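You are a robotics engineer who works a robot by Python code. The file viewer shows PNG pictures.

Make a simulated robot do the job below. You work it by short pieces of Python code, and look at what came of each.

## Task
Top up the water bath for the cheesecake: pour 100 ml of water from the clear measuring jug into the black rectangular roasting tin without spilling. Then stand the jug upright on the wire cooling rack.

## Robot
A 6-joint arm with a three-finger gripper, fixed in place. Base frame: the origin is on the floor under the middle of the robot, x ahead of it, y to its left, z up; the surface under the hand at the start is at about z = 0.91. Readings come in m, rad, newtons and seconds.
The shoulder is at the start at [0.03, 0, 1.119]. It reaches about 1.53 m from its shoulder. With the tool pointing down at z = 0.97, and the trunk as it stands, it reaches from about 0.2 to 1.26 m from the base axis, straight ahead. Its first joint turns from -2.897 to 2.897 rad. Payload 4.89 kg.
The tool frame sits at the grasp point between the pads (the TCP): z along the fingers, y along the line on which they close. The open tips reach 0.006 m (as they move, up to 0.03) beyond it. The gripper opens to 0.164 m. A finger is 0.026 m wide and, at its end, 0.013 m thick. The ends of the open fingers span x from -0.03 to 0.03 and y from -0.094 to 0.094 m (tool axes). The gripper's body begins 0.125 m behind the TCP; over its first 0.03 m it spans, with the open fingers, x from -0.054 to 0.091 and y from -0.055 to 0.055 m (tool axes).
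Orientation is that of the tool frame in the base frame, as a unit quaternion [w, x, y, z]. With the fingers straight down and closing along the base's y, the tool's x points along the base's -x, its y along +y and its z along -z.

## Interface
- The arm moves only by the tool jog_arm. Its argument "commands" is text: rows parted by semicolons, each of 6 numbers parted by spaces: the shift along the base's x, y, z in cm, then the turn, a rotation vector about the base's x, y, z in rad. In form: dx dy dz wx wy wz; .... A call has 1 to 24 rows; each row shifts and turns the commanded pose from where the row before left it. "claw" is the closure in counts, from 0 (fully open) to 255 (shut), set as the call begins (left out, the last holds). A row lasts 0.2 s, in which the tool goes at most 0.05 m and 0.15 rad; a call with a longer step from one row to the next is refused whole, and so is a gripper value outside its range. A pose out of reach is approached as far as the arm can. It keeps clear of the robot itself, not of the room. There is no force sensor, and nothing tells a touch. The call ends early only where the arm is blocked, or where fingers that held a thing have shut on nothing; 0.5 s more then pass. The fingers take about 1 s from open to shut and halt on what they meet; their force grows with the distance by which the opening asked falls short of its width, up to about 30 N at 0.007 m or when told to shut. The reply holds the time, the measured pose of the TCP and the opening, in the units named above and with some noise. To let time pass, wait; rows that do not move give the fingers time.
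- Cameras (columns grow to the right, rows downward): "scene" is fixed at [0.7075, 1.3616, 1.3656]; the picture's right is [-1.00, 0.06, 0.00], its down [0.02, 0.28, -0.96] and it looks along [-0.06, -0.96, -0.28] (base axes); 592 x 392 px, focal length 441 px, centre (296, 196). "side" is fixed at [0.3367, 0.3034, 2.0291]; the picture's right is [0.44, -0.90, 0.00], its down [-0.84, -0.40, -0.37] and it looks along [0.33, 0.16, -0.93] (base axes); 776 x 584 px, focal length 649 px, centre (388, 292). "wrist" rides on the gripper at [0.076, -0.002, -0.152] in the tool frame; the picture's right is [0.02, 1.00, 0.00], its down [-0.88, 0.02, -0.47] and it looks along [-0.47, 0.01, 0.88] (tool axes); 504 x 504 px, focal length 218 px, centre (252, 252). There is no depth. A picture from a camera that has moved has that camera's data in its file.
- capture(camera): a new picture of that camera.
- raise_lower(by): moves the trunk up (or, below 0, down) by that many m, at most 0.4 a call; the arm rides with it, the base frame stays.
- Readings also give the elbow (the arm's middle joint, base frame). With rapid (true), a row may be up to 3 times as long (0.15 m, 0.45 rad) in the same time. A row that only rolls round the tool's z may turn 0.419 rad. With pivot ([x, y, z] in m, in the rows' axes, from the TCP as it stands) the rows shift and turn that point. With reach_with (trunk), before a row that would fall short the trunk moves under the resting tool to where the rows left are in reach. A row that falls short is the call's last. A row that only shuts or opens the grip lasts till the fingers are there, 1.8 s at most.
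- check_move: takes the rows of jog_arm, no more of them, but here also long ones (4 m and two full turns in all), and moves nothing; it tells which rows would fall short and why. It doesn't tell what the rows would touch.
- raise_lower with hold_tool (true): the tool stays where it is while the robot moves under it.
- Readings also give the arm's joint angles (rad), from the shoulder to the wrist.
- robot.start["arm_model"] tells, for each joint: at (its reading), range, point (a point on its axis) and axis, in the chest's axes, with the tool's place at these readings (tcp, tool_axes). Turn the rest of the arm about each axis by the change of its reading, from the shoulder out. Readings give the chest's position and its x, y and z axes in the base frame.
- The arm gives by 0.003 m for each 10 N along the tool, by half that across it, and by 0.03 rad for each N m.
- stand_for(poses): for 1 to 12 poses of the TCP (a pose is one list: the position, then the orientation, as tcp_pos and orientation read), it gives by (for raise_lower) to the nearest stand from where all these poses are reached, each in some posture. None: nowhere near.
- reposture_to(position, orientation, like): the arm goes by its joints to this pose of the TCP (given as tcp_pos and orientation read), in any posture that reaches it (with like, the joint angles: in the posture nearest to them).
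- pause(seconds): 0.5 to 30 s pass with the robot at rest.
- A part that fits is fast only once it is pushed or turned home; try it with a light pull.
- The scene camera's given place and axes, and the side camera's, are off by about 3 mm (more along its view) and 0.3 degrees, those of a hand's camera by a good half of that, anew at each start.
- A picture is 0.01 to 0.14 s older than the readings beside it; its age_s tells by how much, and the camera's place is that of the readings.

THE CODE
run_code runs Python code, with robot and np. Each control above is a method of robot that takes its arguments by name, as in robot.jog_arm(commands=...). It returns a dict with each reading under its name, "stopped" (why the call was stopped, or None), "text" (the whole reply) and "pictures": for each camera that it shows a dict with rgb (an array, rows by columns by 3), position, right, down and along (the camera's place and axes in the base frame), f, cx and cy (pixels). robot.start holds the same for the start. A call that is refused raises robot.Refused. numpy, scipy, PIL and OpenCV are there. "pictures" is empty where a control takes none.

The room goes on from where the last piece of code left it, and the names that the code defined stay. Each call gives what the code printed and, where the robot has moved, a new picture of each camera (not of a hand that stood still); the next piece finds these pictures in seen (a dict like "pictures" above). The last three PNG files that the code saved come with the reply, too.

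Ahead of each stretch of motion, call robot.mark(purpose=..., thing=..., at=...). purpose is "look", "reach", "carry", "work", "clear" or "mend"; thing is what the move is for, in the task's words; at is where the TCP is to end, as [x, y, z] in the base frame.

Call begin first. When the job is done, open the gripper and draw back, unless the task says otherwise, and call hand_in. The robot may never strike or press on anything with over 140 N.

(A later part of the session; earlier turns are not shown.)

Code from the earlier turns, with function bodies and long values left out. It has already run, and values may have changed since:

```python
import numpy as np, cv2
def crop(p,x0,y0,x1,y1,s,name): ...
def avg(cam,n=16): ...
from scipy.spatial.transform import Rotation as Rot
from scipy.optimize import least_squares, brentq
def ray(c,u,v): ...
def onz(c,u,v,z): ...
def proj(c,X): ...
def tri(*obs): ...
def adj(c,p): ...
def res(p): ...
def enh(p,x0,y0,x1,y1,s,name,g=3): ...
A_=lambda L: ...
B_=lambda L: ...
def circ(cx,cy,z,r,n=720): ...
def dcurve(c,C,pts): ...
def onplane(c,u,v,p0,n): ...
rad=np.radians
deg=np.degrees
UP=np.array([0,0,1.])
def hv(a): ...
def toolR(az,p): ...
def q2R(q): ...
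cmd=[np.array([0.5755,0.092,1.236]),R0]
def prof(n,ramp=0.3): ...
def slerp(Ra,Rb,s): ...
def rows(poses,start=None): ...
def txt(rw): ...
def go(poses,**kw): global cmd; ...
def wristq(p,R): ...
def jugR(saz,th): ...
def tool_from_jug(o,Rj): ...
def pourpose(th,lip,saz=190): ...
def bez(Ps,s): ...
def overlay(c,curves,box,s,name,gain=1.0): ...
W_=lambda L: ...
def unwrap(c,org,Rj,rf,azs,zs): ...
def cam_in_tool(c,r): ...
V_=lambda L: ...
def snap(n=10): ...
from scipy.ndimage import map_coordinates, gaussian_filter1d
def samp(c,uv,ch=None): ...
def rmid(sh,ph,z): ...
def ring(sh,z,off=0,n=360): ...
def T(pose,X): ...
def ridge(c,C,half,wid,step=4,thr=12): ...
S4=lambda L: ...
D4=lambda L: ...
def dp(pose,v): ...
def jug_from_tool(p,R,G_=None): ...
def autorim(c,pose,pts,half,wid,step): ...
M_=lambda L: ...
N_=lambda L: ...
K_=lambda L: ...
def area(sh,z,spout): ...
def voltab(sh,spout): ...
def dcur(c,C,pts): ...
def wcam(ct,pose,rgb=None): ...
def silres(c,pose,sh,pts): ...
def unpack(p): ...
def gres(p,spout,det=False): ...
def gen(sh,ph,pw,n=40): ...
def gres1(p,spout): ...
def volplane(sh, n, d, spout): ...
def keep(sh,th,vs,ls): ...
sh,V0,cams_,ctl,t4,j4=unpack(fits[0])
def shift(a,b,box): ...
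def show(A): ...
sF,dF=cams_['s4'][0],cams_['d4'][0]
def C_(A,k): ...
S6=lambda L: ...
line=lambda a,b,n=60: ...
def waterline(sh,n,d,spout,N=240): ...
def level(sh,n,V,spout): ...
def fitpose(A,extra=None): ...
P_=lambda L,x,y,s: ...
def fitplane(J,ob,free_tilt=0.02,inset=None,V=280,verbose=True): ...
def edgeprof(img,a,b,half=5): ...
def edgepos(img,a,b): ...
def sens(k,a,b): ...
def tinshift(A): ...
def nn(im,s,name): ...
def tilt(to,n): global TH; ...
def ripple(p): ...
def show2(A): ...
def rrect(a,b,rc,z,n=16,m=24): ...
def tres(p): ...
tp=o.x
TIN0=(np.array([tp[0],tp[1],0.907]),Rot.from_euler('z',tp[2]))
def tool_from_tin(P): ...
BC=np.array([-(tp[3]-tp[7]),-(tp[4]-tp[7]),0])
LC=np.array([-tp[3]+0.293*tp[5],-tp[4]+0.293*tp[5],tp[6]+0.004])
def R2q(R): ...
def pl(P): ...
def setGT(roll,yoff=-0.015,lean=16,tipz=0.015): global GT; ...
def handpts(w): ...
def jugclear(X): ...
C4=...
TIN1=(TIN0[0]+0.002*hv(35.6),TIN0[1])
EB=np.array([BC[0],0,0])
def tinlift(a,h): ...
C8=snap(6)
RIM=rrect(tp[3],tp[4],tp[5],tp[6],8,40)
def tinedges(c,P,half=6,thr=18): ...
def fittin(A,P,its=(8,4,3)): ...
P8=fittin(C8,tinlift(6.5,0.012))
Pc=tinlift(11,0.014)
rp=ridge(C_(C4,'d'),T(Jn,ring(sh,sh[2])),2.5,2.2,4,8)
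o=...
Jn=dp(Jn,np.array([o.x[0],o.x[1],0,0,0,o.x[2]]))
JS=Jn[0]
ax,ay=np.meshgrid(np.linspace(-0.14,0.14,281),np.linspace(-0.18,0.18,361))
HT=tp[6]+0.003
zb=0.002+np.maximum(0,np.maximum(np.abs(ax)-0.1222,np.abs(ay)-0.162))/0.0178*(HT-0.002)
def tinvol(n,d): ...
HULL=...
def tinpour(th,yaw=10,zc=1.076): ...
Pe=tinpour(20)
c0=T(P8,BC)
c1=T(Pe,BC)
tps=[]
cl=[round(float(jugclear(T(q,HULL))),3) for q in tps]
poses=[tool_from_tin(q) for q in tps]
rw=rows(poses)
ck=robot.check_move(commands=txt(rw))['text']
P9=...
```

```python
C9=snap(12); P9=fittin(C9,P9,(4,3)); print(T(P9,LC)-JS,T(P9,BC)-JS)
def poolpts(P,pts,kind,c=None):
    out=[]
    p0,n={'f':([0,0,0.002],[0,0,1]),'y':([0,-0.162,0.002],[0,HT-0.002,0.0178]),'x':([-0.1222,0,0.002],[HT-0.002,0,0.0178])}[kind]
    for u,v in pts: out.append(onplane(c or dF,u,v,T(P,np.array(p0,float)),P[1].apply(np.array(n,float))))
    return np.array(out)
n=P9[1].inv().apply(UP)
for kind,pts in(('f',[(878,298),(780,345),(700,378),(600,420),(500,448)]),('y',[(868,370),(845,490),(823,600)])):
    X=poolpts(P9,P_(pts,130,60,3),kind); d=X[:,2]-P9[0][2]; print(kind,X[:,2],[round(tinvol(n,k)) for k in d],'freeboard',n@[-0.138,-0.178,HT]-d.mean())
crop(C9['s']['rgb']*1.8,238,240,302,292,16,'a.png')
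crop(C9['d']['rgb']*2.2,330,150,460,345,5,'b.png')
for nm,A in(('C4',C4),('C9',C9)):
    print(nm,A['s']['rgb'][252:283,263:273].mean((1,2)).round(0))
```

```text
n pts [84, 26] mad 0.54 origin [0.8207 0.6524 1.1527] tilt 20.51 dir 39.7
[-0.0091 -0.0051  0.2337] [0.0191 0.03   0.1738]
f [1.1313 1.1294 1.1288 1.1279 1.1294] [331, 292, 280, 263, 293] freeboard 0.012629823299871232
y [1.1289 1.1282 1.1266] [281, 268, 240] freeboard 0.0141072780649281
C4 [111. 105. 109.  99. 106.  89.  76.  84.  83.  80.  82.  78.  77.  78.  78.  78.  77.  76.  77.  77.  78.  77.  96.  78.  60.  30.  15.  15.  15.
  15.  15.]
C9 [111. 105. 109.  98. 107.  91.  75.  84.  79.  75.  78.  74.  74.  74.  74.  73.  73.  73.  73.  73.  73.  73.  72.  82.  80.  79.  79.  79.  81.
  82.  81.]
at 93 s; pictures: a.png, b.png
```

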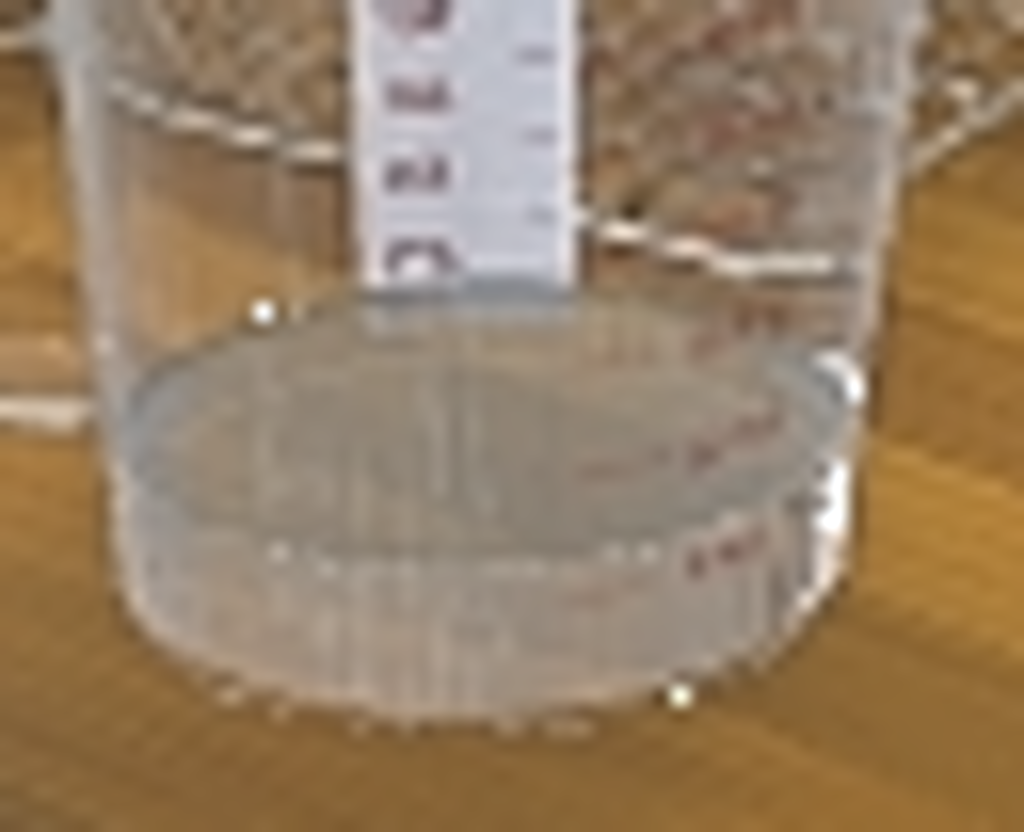

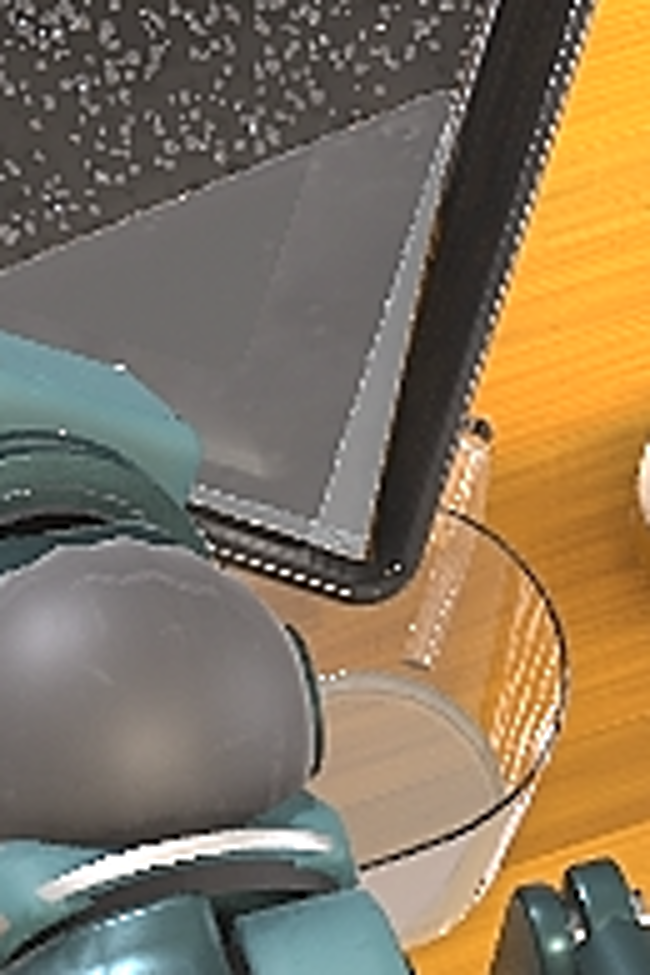

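```python
C10=snap(8); P10=fittin(C10,P9,(4,3)); print(T(P10,LC)-JS,T(P10,BC)-JS)
A90={'s':seen['scene'],'d':seen['side'],'w':seen['wrist']}
def sh_(a,b,box):
    try: return shift(a,b,box)
    except Exception as e: return None
for nm,a,b in(('90->93',A90,C9),('93->now',C9,C10)):
    print(nm,'side',sh_(a['d'],b['d'],(215,0,260,35)),sh_(a['d'],b['d'],(440,80,470,110)),'scene',sh_(a['s'],b['s'],(90,120,125,150)),sh_(a['s'],b['s'],(300,165,330,195)),'hand',sh_(a['s'],b['s'],(290,70,360,150)),'wrist',sh_(a['w'],b['w'],(455,320,500,385)))
crop(np.hstack([np.asarray(x['w']['rgb'],float)[230:400,404:504]*1.8 for x in(C8,A90,C9,C10)]),0,0,400,170,3,'a.png')
```

```text
n pts [80, 26] mad 0.51 origin [0.8209 0.6527 1.1525] tilt 20.58 dir 39.8
[-0.0087 -0.0049  0.2331] [0.0194 0.0303 0.1733]
90->93 side (array([-0.935 ,  0.0124], dtype=float32), 0.944) (array([-0.3031, -1.0121], dtype=float32), 0.919) scene (array([ 1.3866, -0.34  ], dtype=float32), 0.924) (array([0.4687, 0.9139], dtype=float32), 0.941) hand (array([0.7481, 0.3004], dtype=float32), 0.964) wrist (array([-0.0193,  0.0174], dtype=float32), 1.0)
93->now side (array([ 0.0007, -0.0004], dtype=float32), 1.0) (array([-0.002 , -0.0005], dtype=float32), 1.0) scene (array([-0.0027,  0.0005], dtype=float32), 1.0) (array([0.0022, 0.    ], dtype=float32), 1.0) hand (array([ 0.0011, -0.0002], dtype=float32), 1.0) wrist (array([ 0.0014, -0.0032], dtype=float32), 1.0)
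at 93 s; pictures: a.png
```

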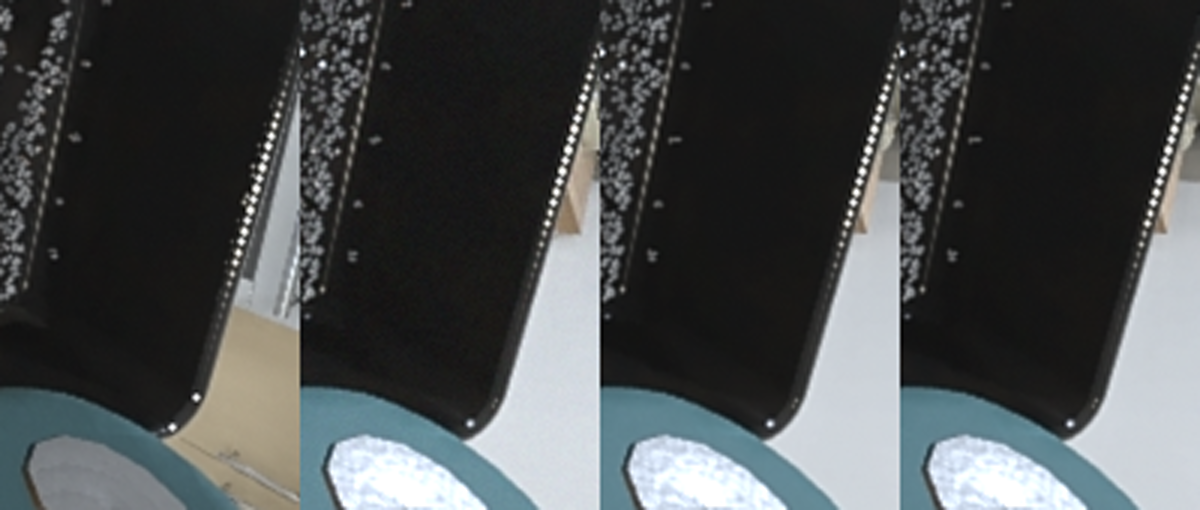

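```python
ZS=np.arange(0.005,0.055,0.0001)
def lvprof(c,ph0,ph1,ch):
    s=sh.copy(); s[3]=0; ph,z=np.meshgrid(rad(np.linspace(ph0,ph1,40)),ZS); r=rmid(s,ph,z)-0.001
    X=T(Jn,np.stack([r*np.cos(ph),r*np.sin(ph),z],-1).reshape(-1,3)); return np.median(samp(c,proj(c,X),ch).reshape(ph.shape),1)
GA=[('s',108,150,[1,0,-1]),('s',66,100,[0,0,1]),('s',235,290,[-1,0,0]),('d',125,200,[1,0,-1])]
zV,VV=voltab(sh,0)
def gauge(A,guess=0.0225,w=0.007):
    out=[]
    for k,a,b,ch in GA:
        d=gaussian_filter1d(lvprof(C_(A,k),a,b,ch),12,order=1); m=np.abs(ZS-guess)<w; out.append(np.interp(ZS[m][np.argmax(d[m])],zV,VV))
    return np.array(out)
g0=gauge(C10); print(g0,gauge(C9),gauge(snap(1)),gauge(snap(1)))
def change(A,B):
    f=lambda x:cv2.GaussianBlur(np.asarray(x['s']['rgb'],float).mean(2),(0,0),0.7)[258:276,248:290]
    d=f(A)-f(B); return round(float((d-cv2.GaussianBlur(d,(0,0),4)).std()),2)
print(change(snap(1),snap(1)))
GT=[P10[1].inv().apply(cmd[0]-P10[0]),P10[1].inv()*cmd[1]]
def tinpour(th,yaw=10,zc=1.078):
    R=Rot.from_euler('z',rad(yaw))*Rot.from_rotvec(np.array([1,-1,0])/2**.5*rad(th))
    o=JS+0.002*hv(yaw+225)-R.apply(LC); o[2]=zc-R.apply(BC)[2]; return (o,R)
def moveto(P,n):
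    p0,Ra=cmd; return go([(p0+(P[0]-p0)*s,slerp(Ra,P[1],s)) for s in prof(n,0.5)])
TT=24.0; r=moveto(tool_from_tin(tinpour(TT)),9); robot.pause(seconds=1.0)
D1=snap(4); PD=fittin(D1,tinpour(TT)); print(T(PD,LC)-JS,T(PD,BC)-JS,gauge(D1)-g0,change(D1,C10))
def show3(A):
    crop(A['s']['rgb']*1.8,215,175,335,300,8,'a.png'); crop(A['d']['rgb']*2.2,330,150,470,345,5,'b.png')
show3(D1)
```

```text
[164.5526 164.5526 192.2906 185.1378] [164.5526 164.5526 192.2906 187.5194] [165.3401 164.5526 191.4904 181.1684] [163.7651 165.3401 192.2906 185.1378]
0.43
t 94.7 stopped None pos [0.6884, 0.6102, 1.1591] err [0.0002 0.0014 0.0021] rot err deg [ 0.0181 -0.0661  0.2996] w 0.0075 q [-0.679, 0.257, 0.0, 2.224, 0.291, 0.785, 1.909]
n pts [71, 26] mad 0.5 origin [0.8253 0.6582 1.16  ] tilt 24.24 dir 45.7
[ 0.0009 -0.0008  0.2243] [0.0286 0.0395 0.1675] [-0.7875  0.      0.      1.5878] 0.23
at 96 s; pictures: scene, wrist, side, a.png, b.png
```

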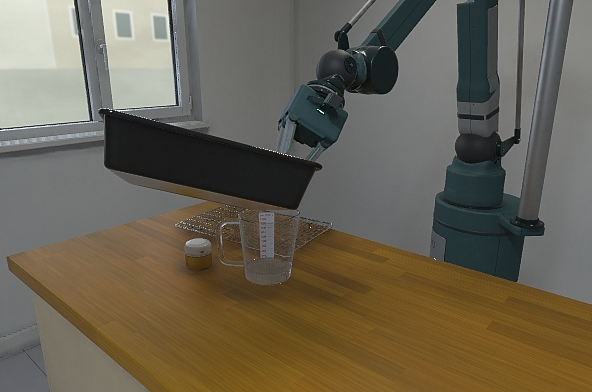

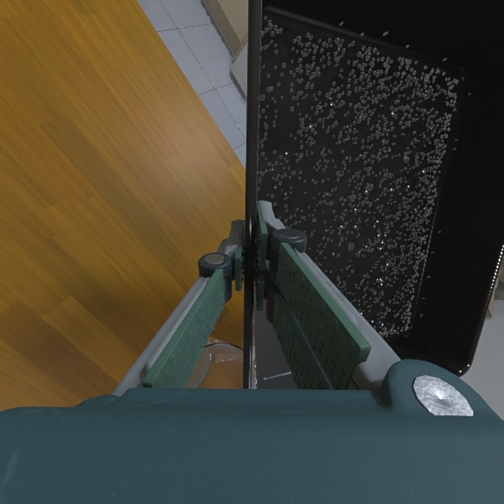

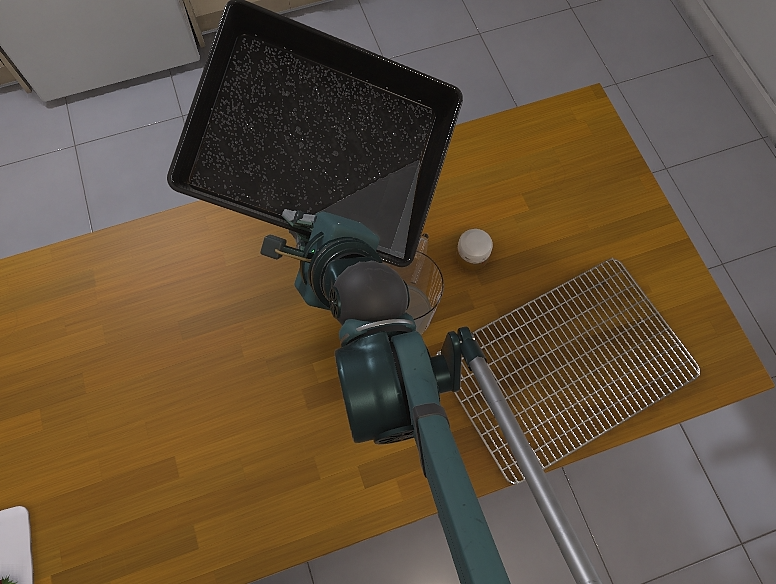

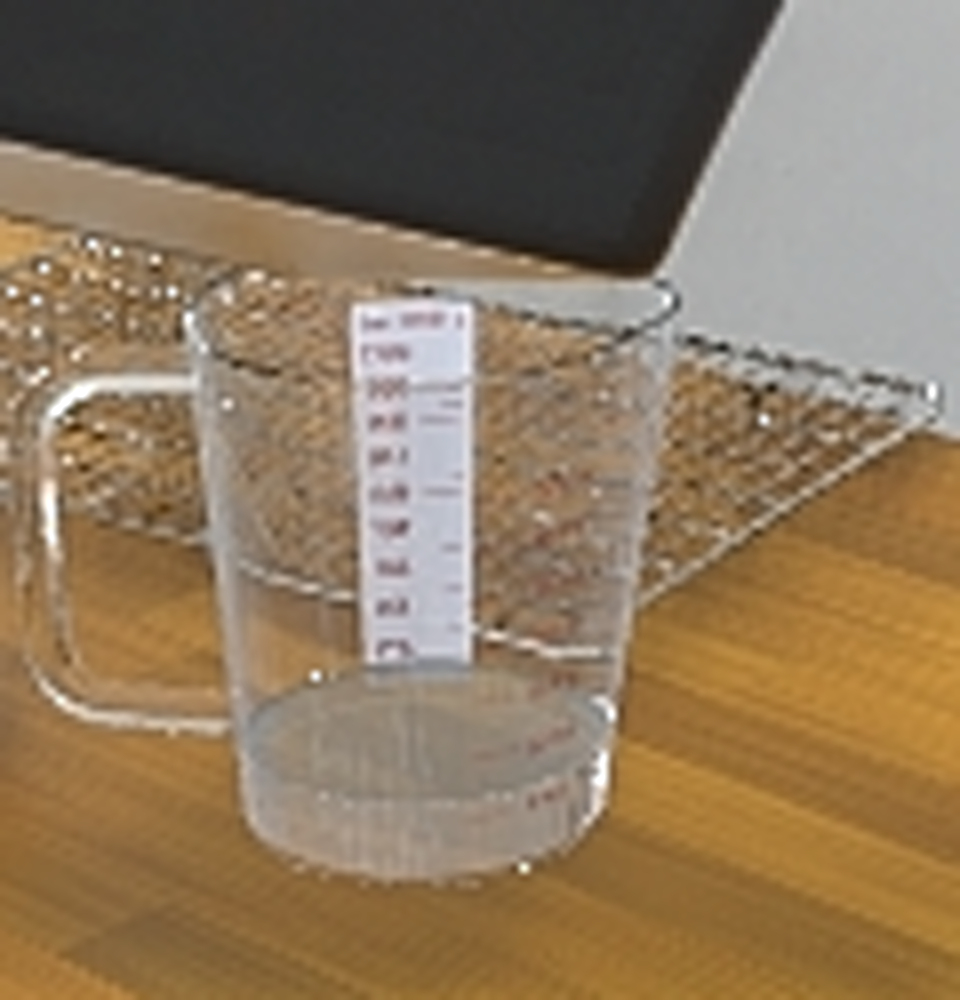

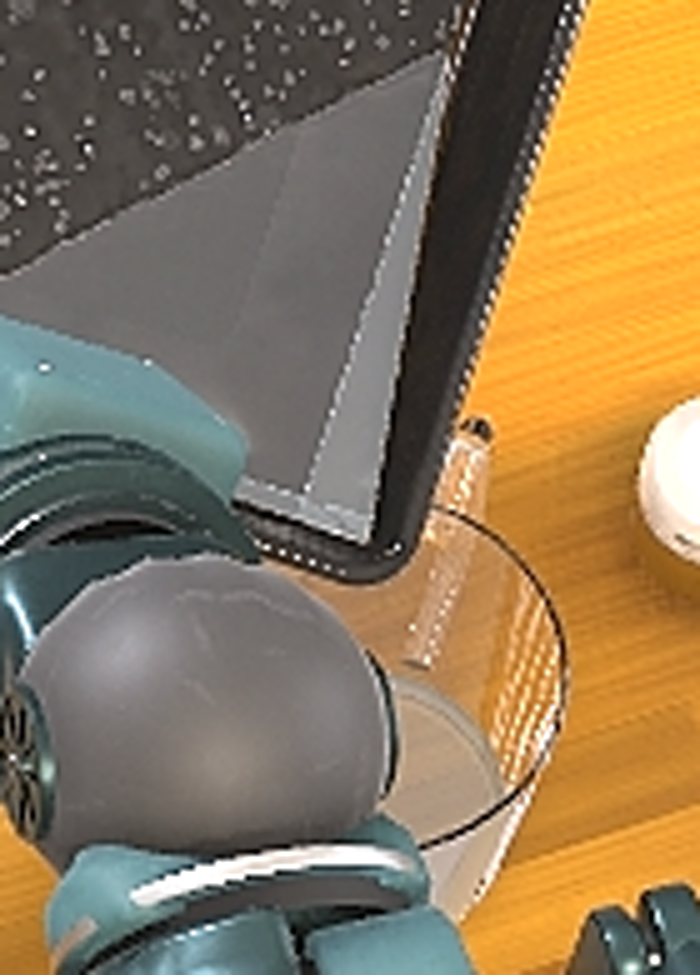

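```python
def quick():
    return {'s':robot.capture(camera='scene')['pictures']['scene'],'d':robot.capture(camera='side')['pictures']['side']}
def tstep(to,n):
    global TT
    r=moveto(tool_from_tin(tinpour(to)),n); TT=to; return r
def gmean(g): return (g[0]+g[1])/4+g[2]/2
frames=[]; flow=False
while TT<30.5 and not flow:
    r=tstep(TT+0.6,4); Q=quick(); ch=change(Q,D1); frames.append(Q); print(round(TT,1),ch,(gauge(Q)-g0).round(0)); flow=ch>0.75
if flow:
    for k in range(8):
        gq=gauge(Q,0.0245,0.006)-g0
        if np.median(gq)>28: r=tstep(TT-3,3); print('back'); break
        r=robot.pause(seconds=0.5); Q=quick(); frames.append(Q); print(r['t'],change(Q,frames[-2]),(gauge(Q,0.0245,0.006)-g0).round(0))
    else:
        if change(Q,frames[-2])>0.9: r=tstep(TT-2,3); print('eased back')
show3({k:{'rgb':np.asarray(v['rgb'],float)} for k,v in Q.items()})
```

```text
t 97.2 stopped None pos [0.6882, 0.6099, 1.159] err [0.0002 0.0013 0.0012] rot err deg [0.1379 0.0379 0.1336] w 0.0075 q [-0.677, 0.257, 0.0, 2.231, 0.298, 0.775, 1.909]
24.6 0.3 [-2.  0.  0.  1.]
t 98.2 stopped None pos [0.6884, 0.6102, 1.1594] err [0.0005 0.0018 0.0009] rot err deg [-0.1076 -0.1347  0.1252] w 0.0075 q [-0.677, 0.253, 0.0, 2.232, 0.302, 0.766, 1.906]
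25.2 0.35 [-2.  0. -1.  2.]
t 99.2 stopped None pos [0.6884, 0.6098, 1.1597] err [0.0006 0.0016 0.0005] rot err deg [ 0.394  -0.1582  0.2083] w 0.0075 q [-0.675, 0.253, 0.0, 2.241, 0.318, 0.752, 1.894]
25.8 0.36 [0. 0. 0. 2.]
t 100.2 stopped None pos [0.6883, 0.609, 1.1615] err [0.0007 0.0011 0.0016] rot err deg [0.0123 0.317  0.1107] w 0.0075 q [-0.675, 0.251, 0.0, 2.239, 0.318, 0.75, 1.895]
26.4 0.32 [-1.  0.  1. -1.]
t 101.3 stopped None pos [0.6889, 0.6079, 1.1624] err [0.0015 0.0002 0.0019] rot err deg [ 0.1905 -0.159   0.0365] w 0.0075 q [-0.675, 0.25, 0.0, 2.246, 0.325, 0.737, 1.888]
27.0 3.08 [ 1. -2. -6.  1.]
101.9 4.81 [-1. -2. -4.  1.]
102.5 4.06 [ 0.  2. -2.  1.]
103.2 3.88 [  1. -10. -24.   4.]
103.8 2.18 [  1.  -9. -22.   0.]
104.4 3.88 [ -2.  -6. -21.  11.]
105.0 3.39 [  2.   1. -21.  13.]
105.7 1.87 [  5.   1. -19.   9.]
106.3 1.89 [ -1.   2. -20.  10.]
t 107.4 stopped None pos [0.6889, 0.6079, 1.1588] err [ 0.0009 -0.0006  0.0006] rot err deg [ 0.1659 -0.1182  0.0253] w 0.0075 q [-0.679, 0.255, 0.0, 2.234, 0.3, 0.764, 1.908]
eased back
at 107 s; pictures: scene, wrist, side, a.png, b.png
```

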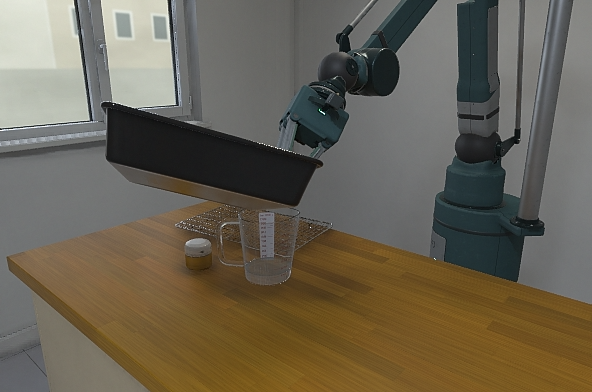

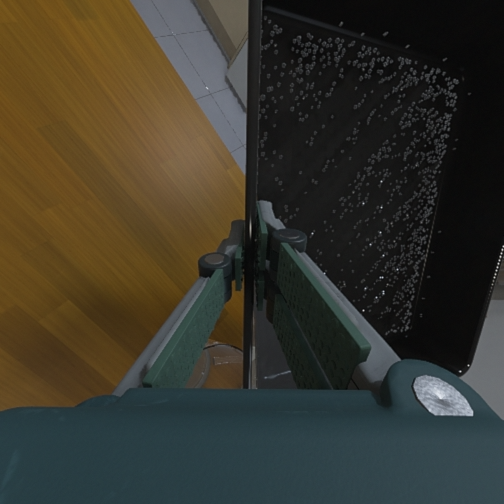

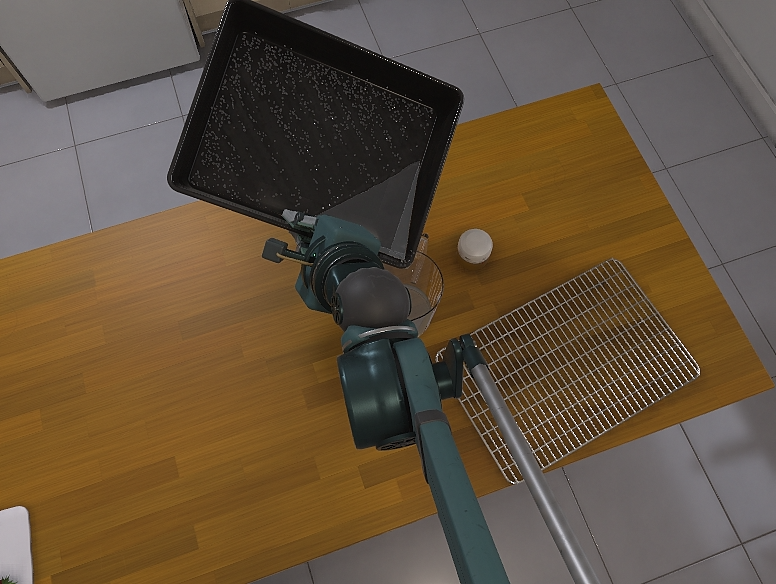

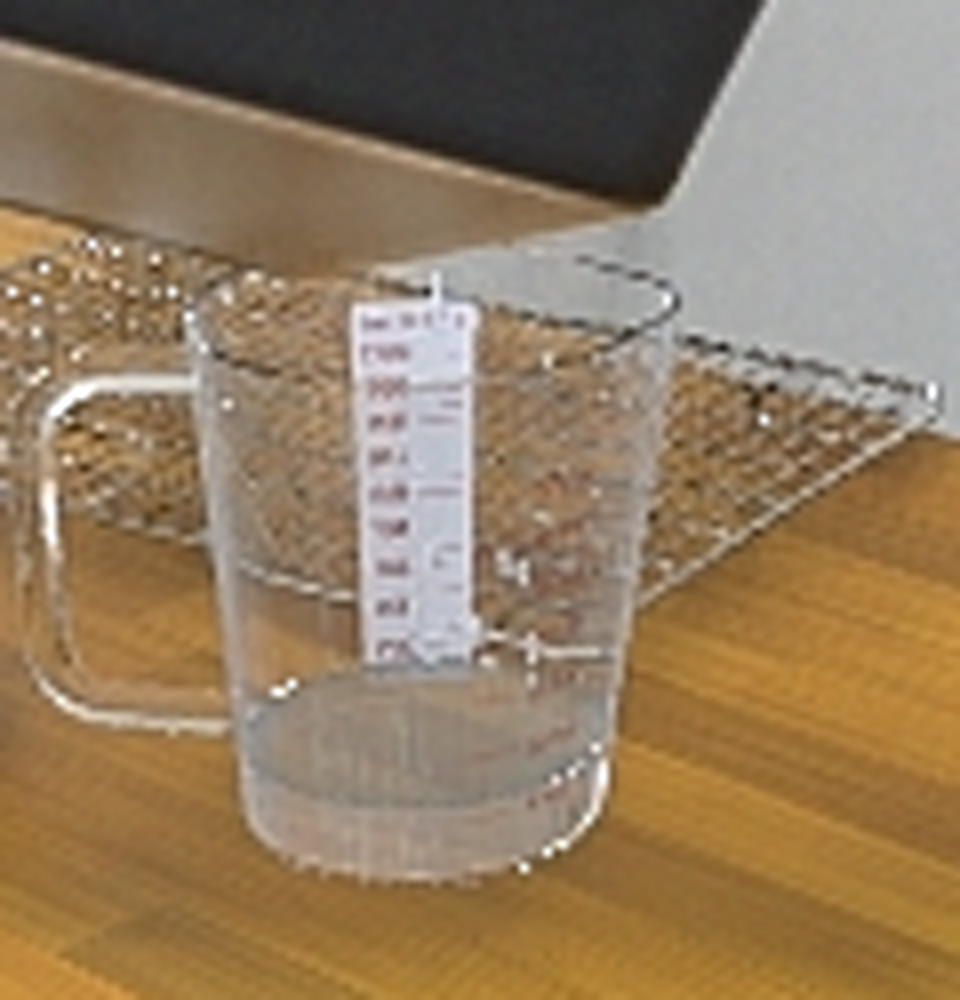

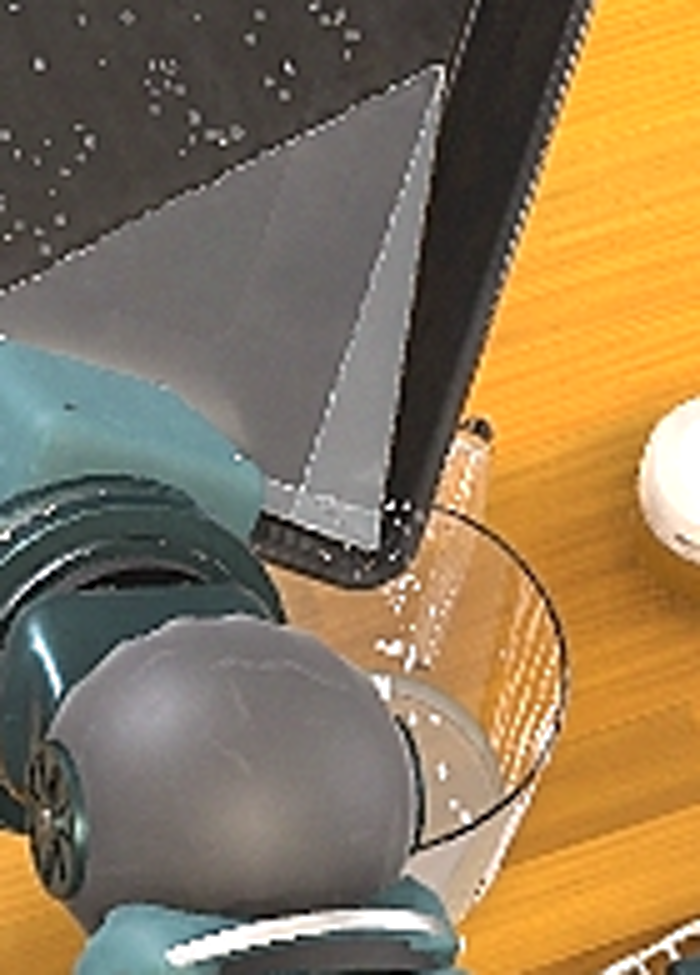

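```python
fs=frames[3:13]
t=[np.asarray(f['s']['rgb'],float)[190:295,228:312]*1.7 for f in fs[1:7]]
crop(np.vstack([np.hstack(t[:3]),np.hstack(t[3:])]),0,0,252,210,5,'a.png')
t=[np.asarray(f['d']['rgb'],float)[225:345,365:460]*1.9 for f in fs[1:7]]
crop(np.vstack([np.hstack(t[:3]),np.hstack(t[3:])]),0,0,285,240,4.5,'b.png')
D2=snap(10); print(gauge(D2)-g0,change(D2,D1)); PD=fittin(D2,tinpour(TT)); print(T(PD,LC)-JS,T(PD,BC)-JS)
crop(np.clip(128+4*(D2['s']['rgb']*D1['s']['rgb'][320:,120:250].mean()/D2['s']['rgb'][320:,120:250].mean()-D1['s']['rgb']),0,255),160,170,400,340,5,'c.png')
```

```text
[7.8831 7.8831 6.4021 4.7633] 1.47
n pts [70, 26] mad 0.41 origin [0.8243 0.6564 1.1642] tilt 25.33 dir 45.5
[-0.0006 -0.0017  0.2241] [0.0279 0.0393 0.1682]
at 111 s; pictures: a.png, b.png, c.png
```

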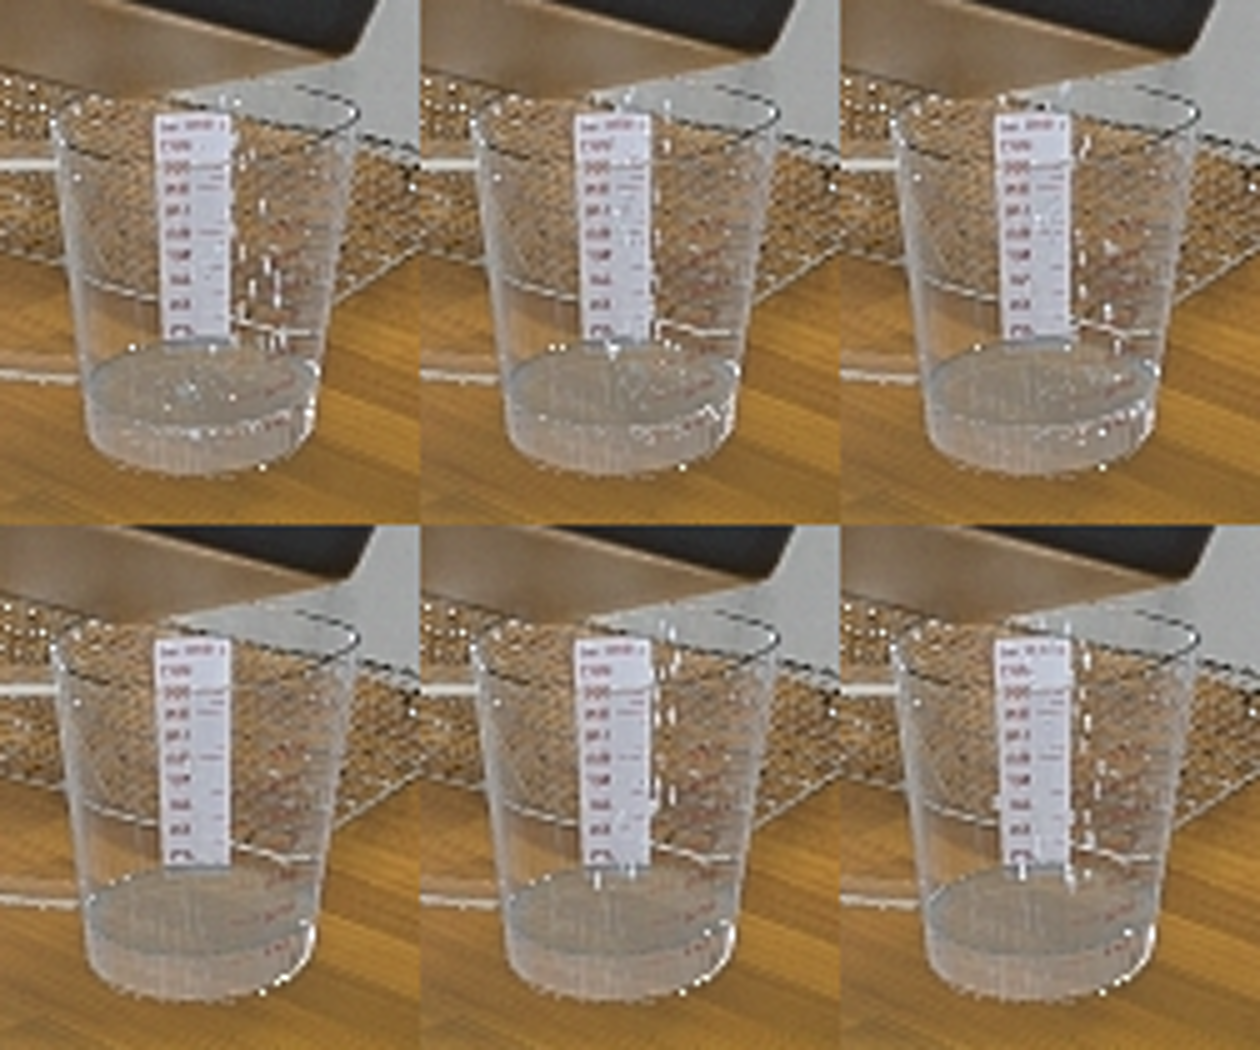

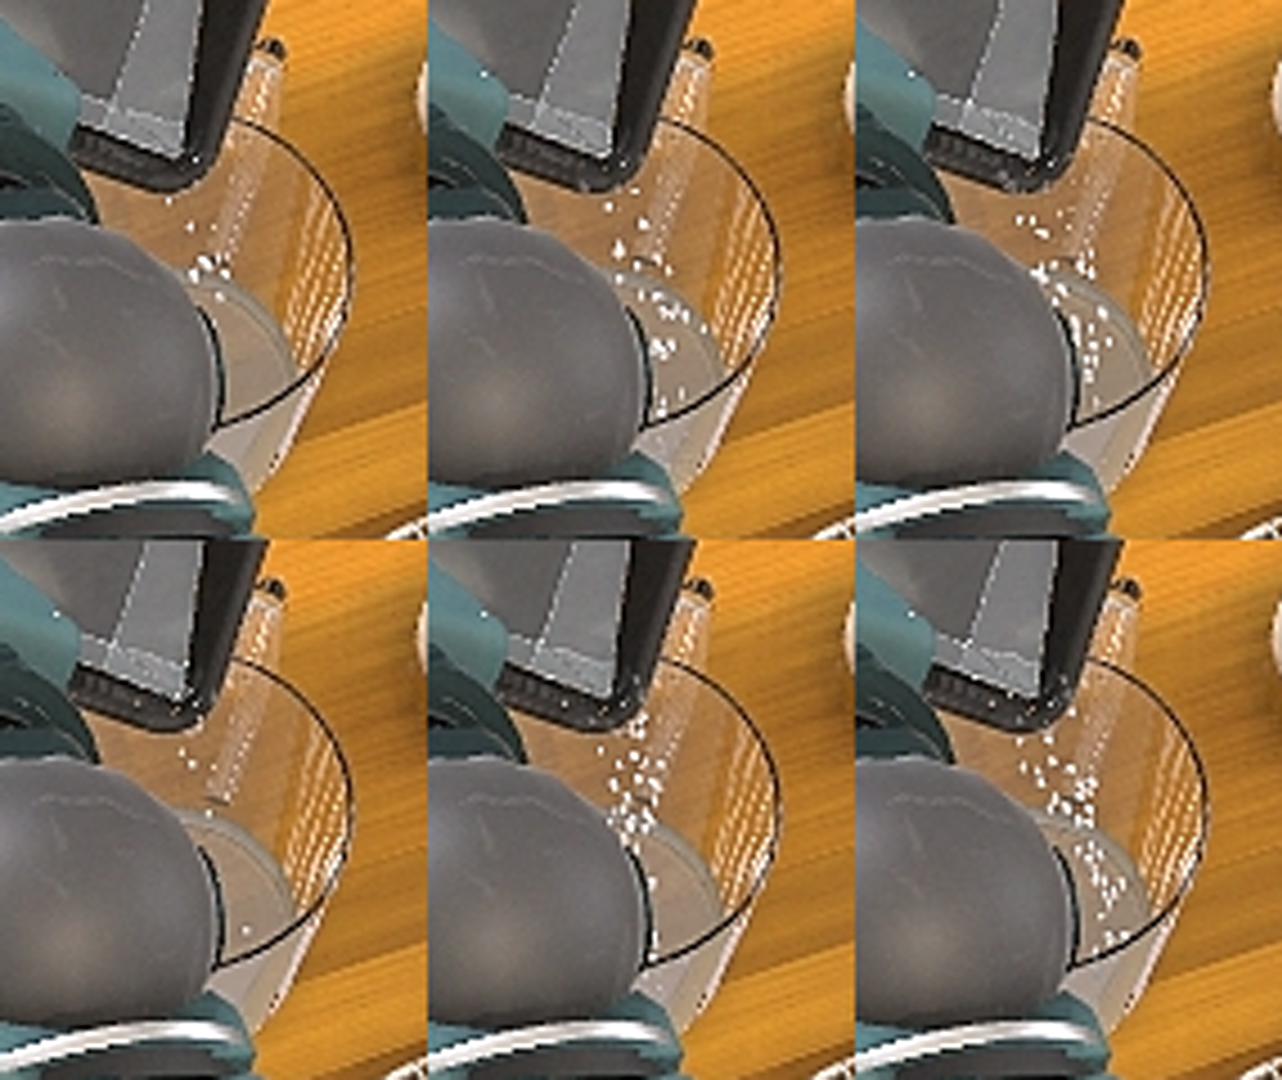

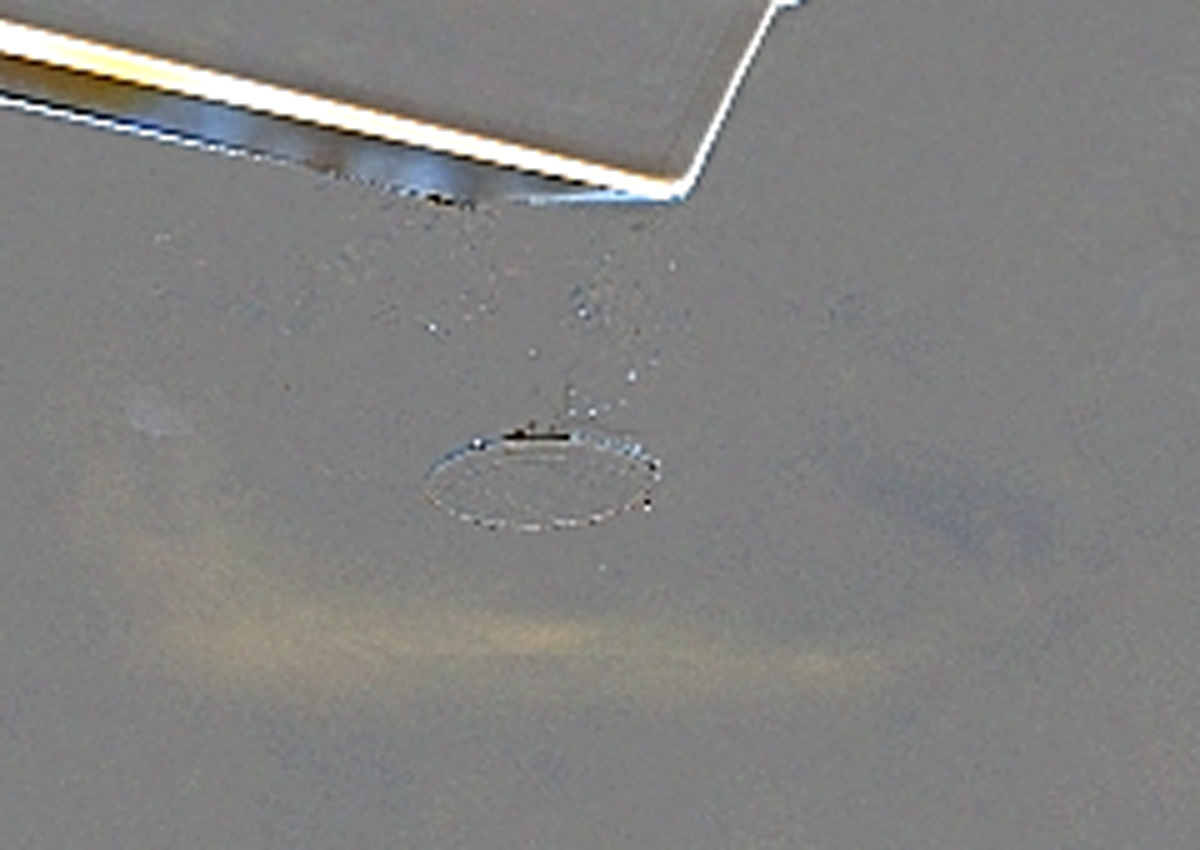

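```python
frames=[]; r=tstep(28.2,8); t0=r['t']
while True:
    Q=quick(); frames.append(Q); gq=gauge(Q,0.0245,0.005)-g0; print(r['t'],gq.round(0))
    if (gq[0]+gq[1])/2>27 or r['t']-t0>2.8: break
    r=robot.pause(seconds=0.5)
r=tstep(26.2,4); robot.pause(seconds=2.0)
fs=(frames+[frames[-1]]*6)[:6]
t=[np.asarray(f['s']['rgb'],float)[190:295,228:312]*1.7 for f in fs]
crop(np.vstack([np.hstack(t[:3]),np.hstack(t[3:])]),0,0,252,210,5,'a.png')
t=[np.asarray(f['d']['rgb'],float)[225:345,365:460]*1.9 for f in fs]
crop(np.vstack([np.hstack(t[:3]),np.hstack(t[3:])]),0,0,285,240,4.5,'b.png')
D3=snap(8); print(gauge(D3,0.0255,0.005)-g0)
```

```text
t 116.4 stopped None pos [0.6875, 0.608, 1.1627] err [0.0004 0.0008 0.0008] rot err deg [ 0.0329  0.3895 -0.0283] w 0.0075 q [-0.674, 0.25, 0.0, 2.253, 0.335, 0.723, 1.885]
116.4 [ 11.   7. -17.  11.]
117.1 [  6.   6. -16.  23.]
117.7 [  8.   9. -14.   5.]
118.3 [ 13.  10. -14.   6.]
118.9 [21. 13. -9. 11.]
119.5 [22. 15. -7. 26.]
t 120.8 stopped None pos [0.6881, 0.6079, 1.1614] err [ 0.0004 -0.0001  0.0018] rot err deg [ 0.0005 -0.0103  0.1607] w 0.0075 q [-0.677, 0.25, 0.0, 2.239, 0.314, 0.749, 1.897]
[20.5851 27.738  -3.1835 21.5576]
at 123 s; pictures: scene, wrist, side, a.png, b.png
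```

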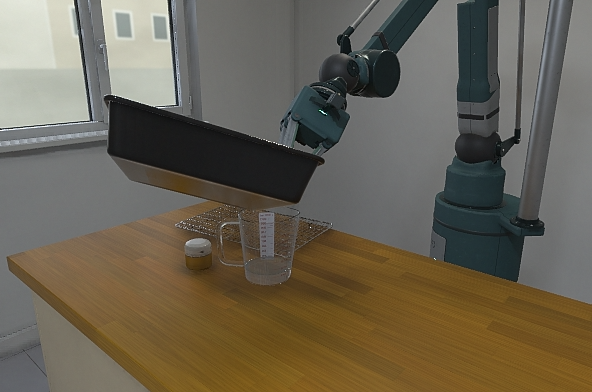

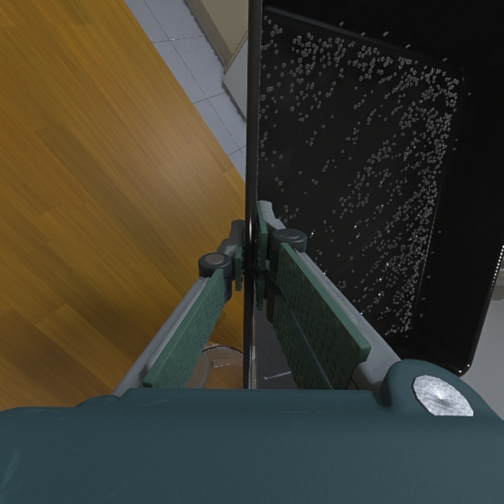

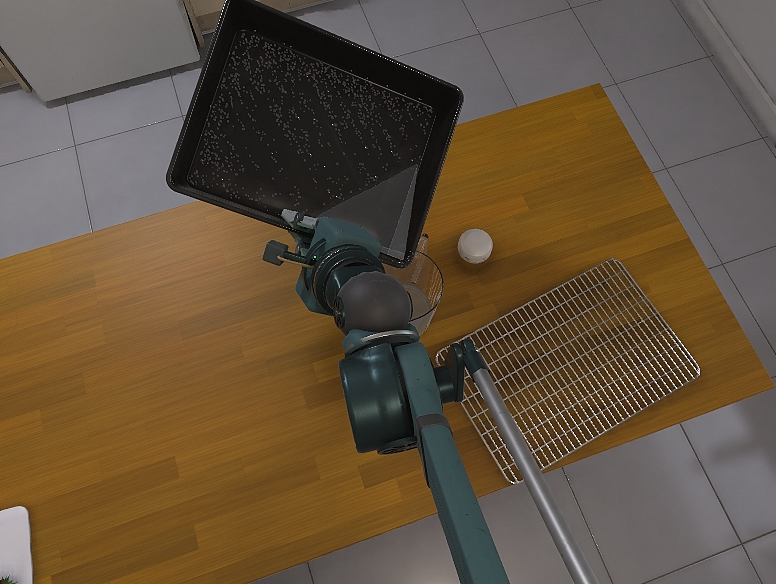

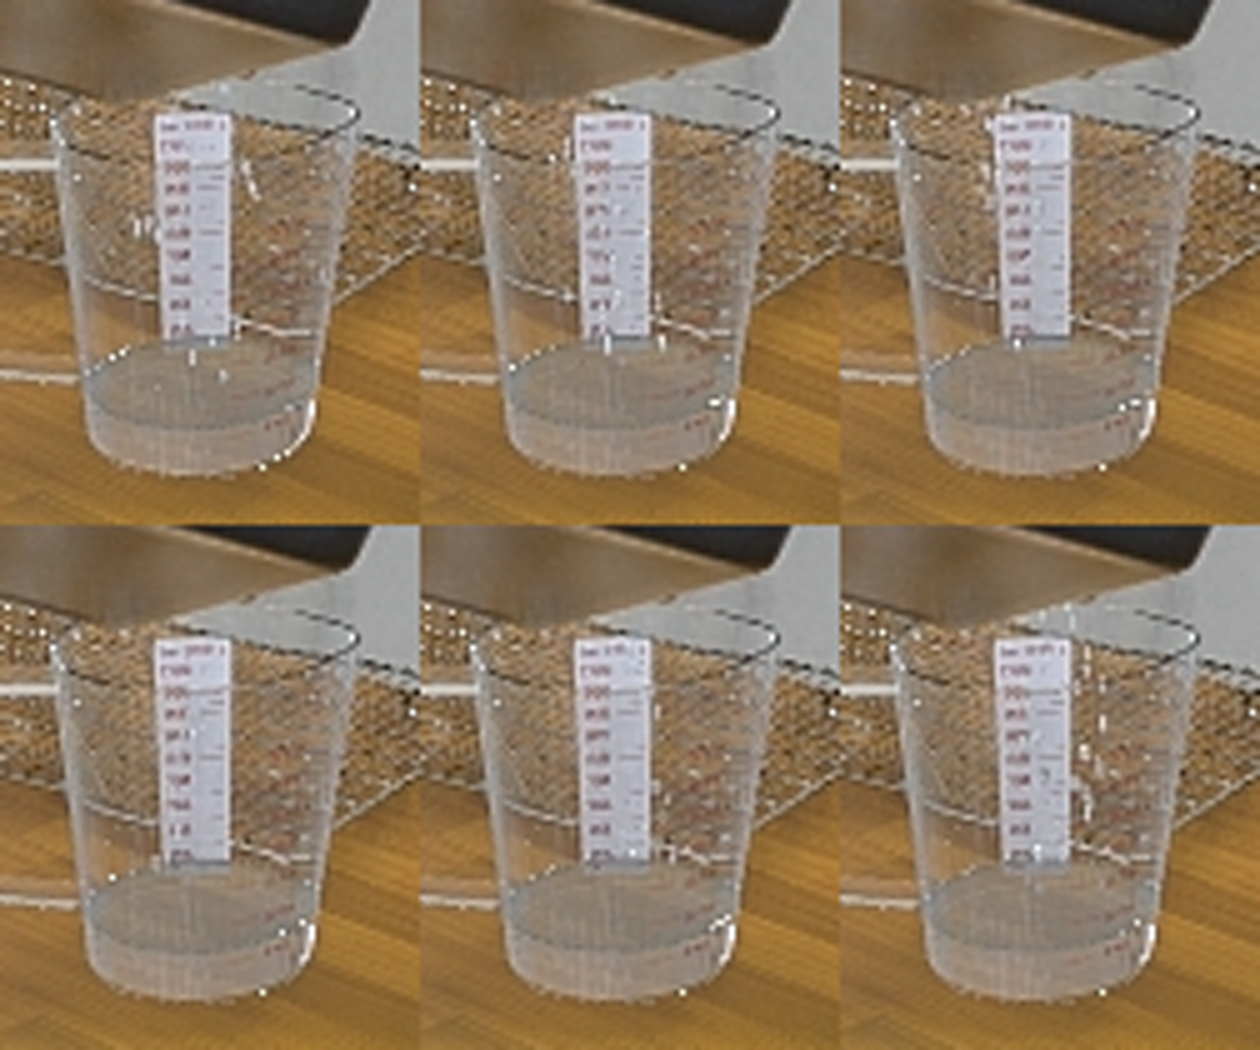

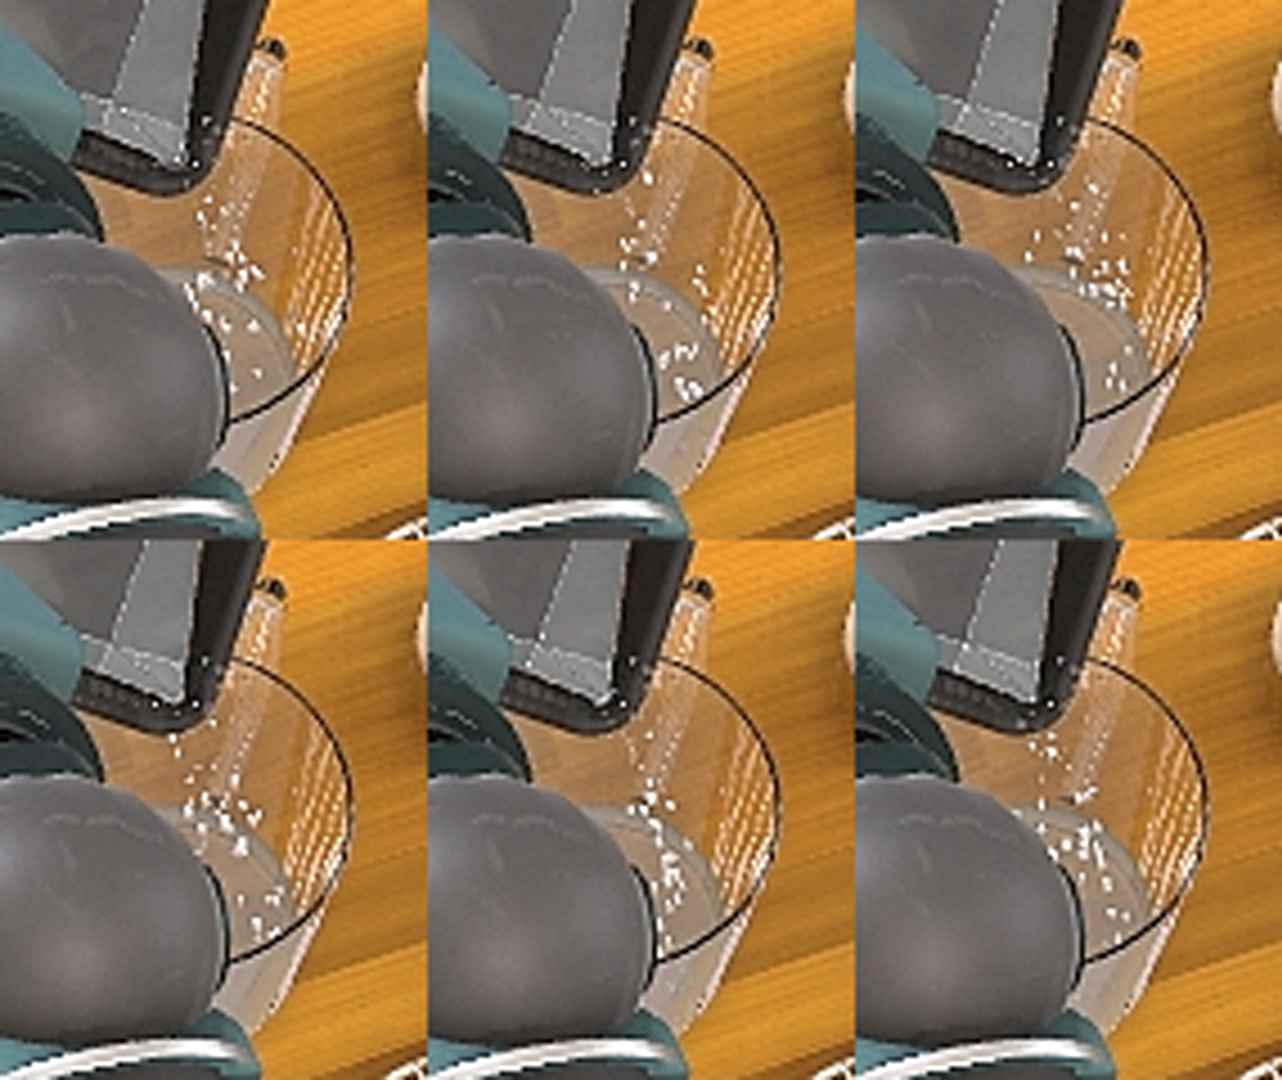

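```python
D3=snap(10); print(gauge(D3,0.0255,0.005)-g0)
def gauge2(A,B=D1):
    out=[]
    for k,a,b,ch in GA+[('s',235,290,[1,0,-1]),('s',30,58,[1,0,-1])]:
        f=lambda X:gaussian_filter1d(lvprof(C_(X,k),a,b,ch),15,order=1); d0,d1=f(B),f(A); m=np.where(np.abs(ZS-0.0225)<0.004)[0]
        sc_=[np.corrcoef(d0[m],d1[m+j])[0,1] for j in range(-10,90)]; j=np.argmax(sc_)-10
        out.append((np.interp(0.0222+j*1e-4,zV,VV)-np.interp(0.0222,zV,VV),max(sc_)))
    return np.array(out).T.round(2)
print(gauge2(D2)); print(gauge2(D3))
crop(np.vstack([x['s']['rgb'][250:288,240:298]*1.8 for x in(D1,D3)]),0,0,58,76,14,'a.png')
```

```text
[21.379  27.738  -3.9774 19.957 ]
[[ 9.48 58.28  7.1   5.51 16.63  8.69]
 [ 1.    0.92  1.    1.    0.99  0.99]]
[[25.36 28.56 -7.09 20.6  26.96 11.07]
 [ 0.99  1.    1.    1.    0.97  0.99]]
at 123 s; pictures: a.png
```

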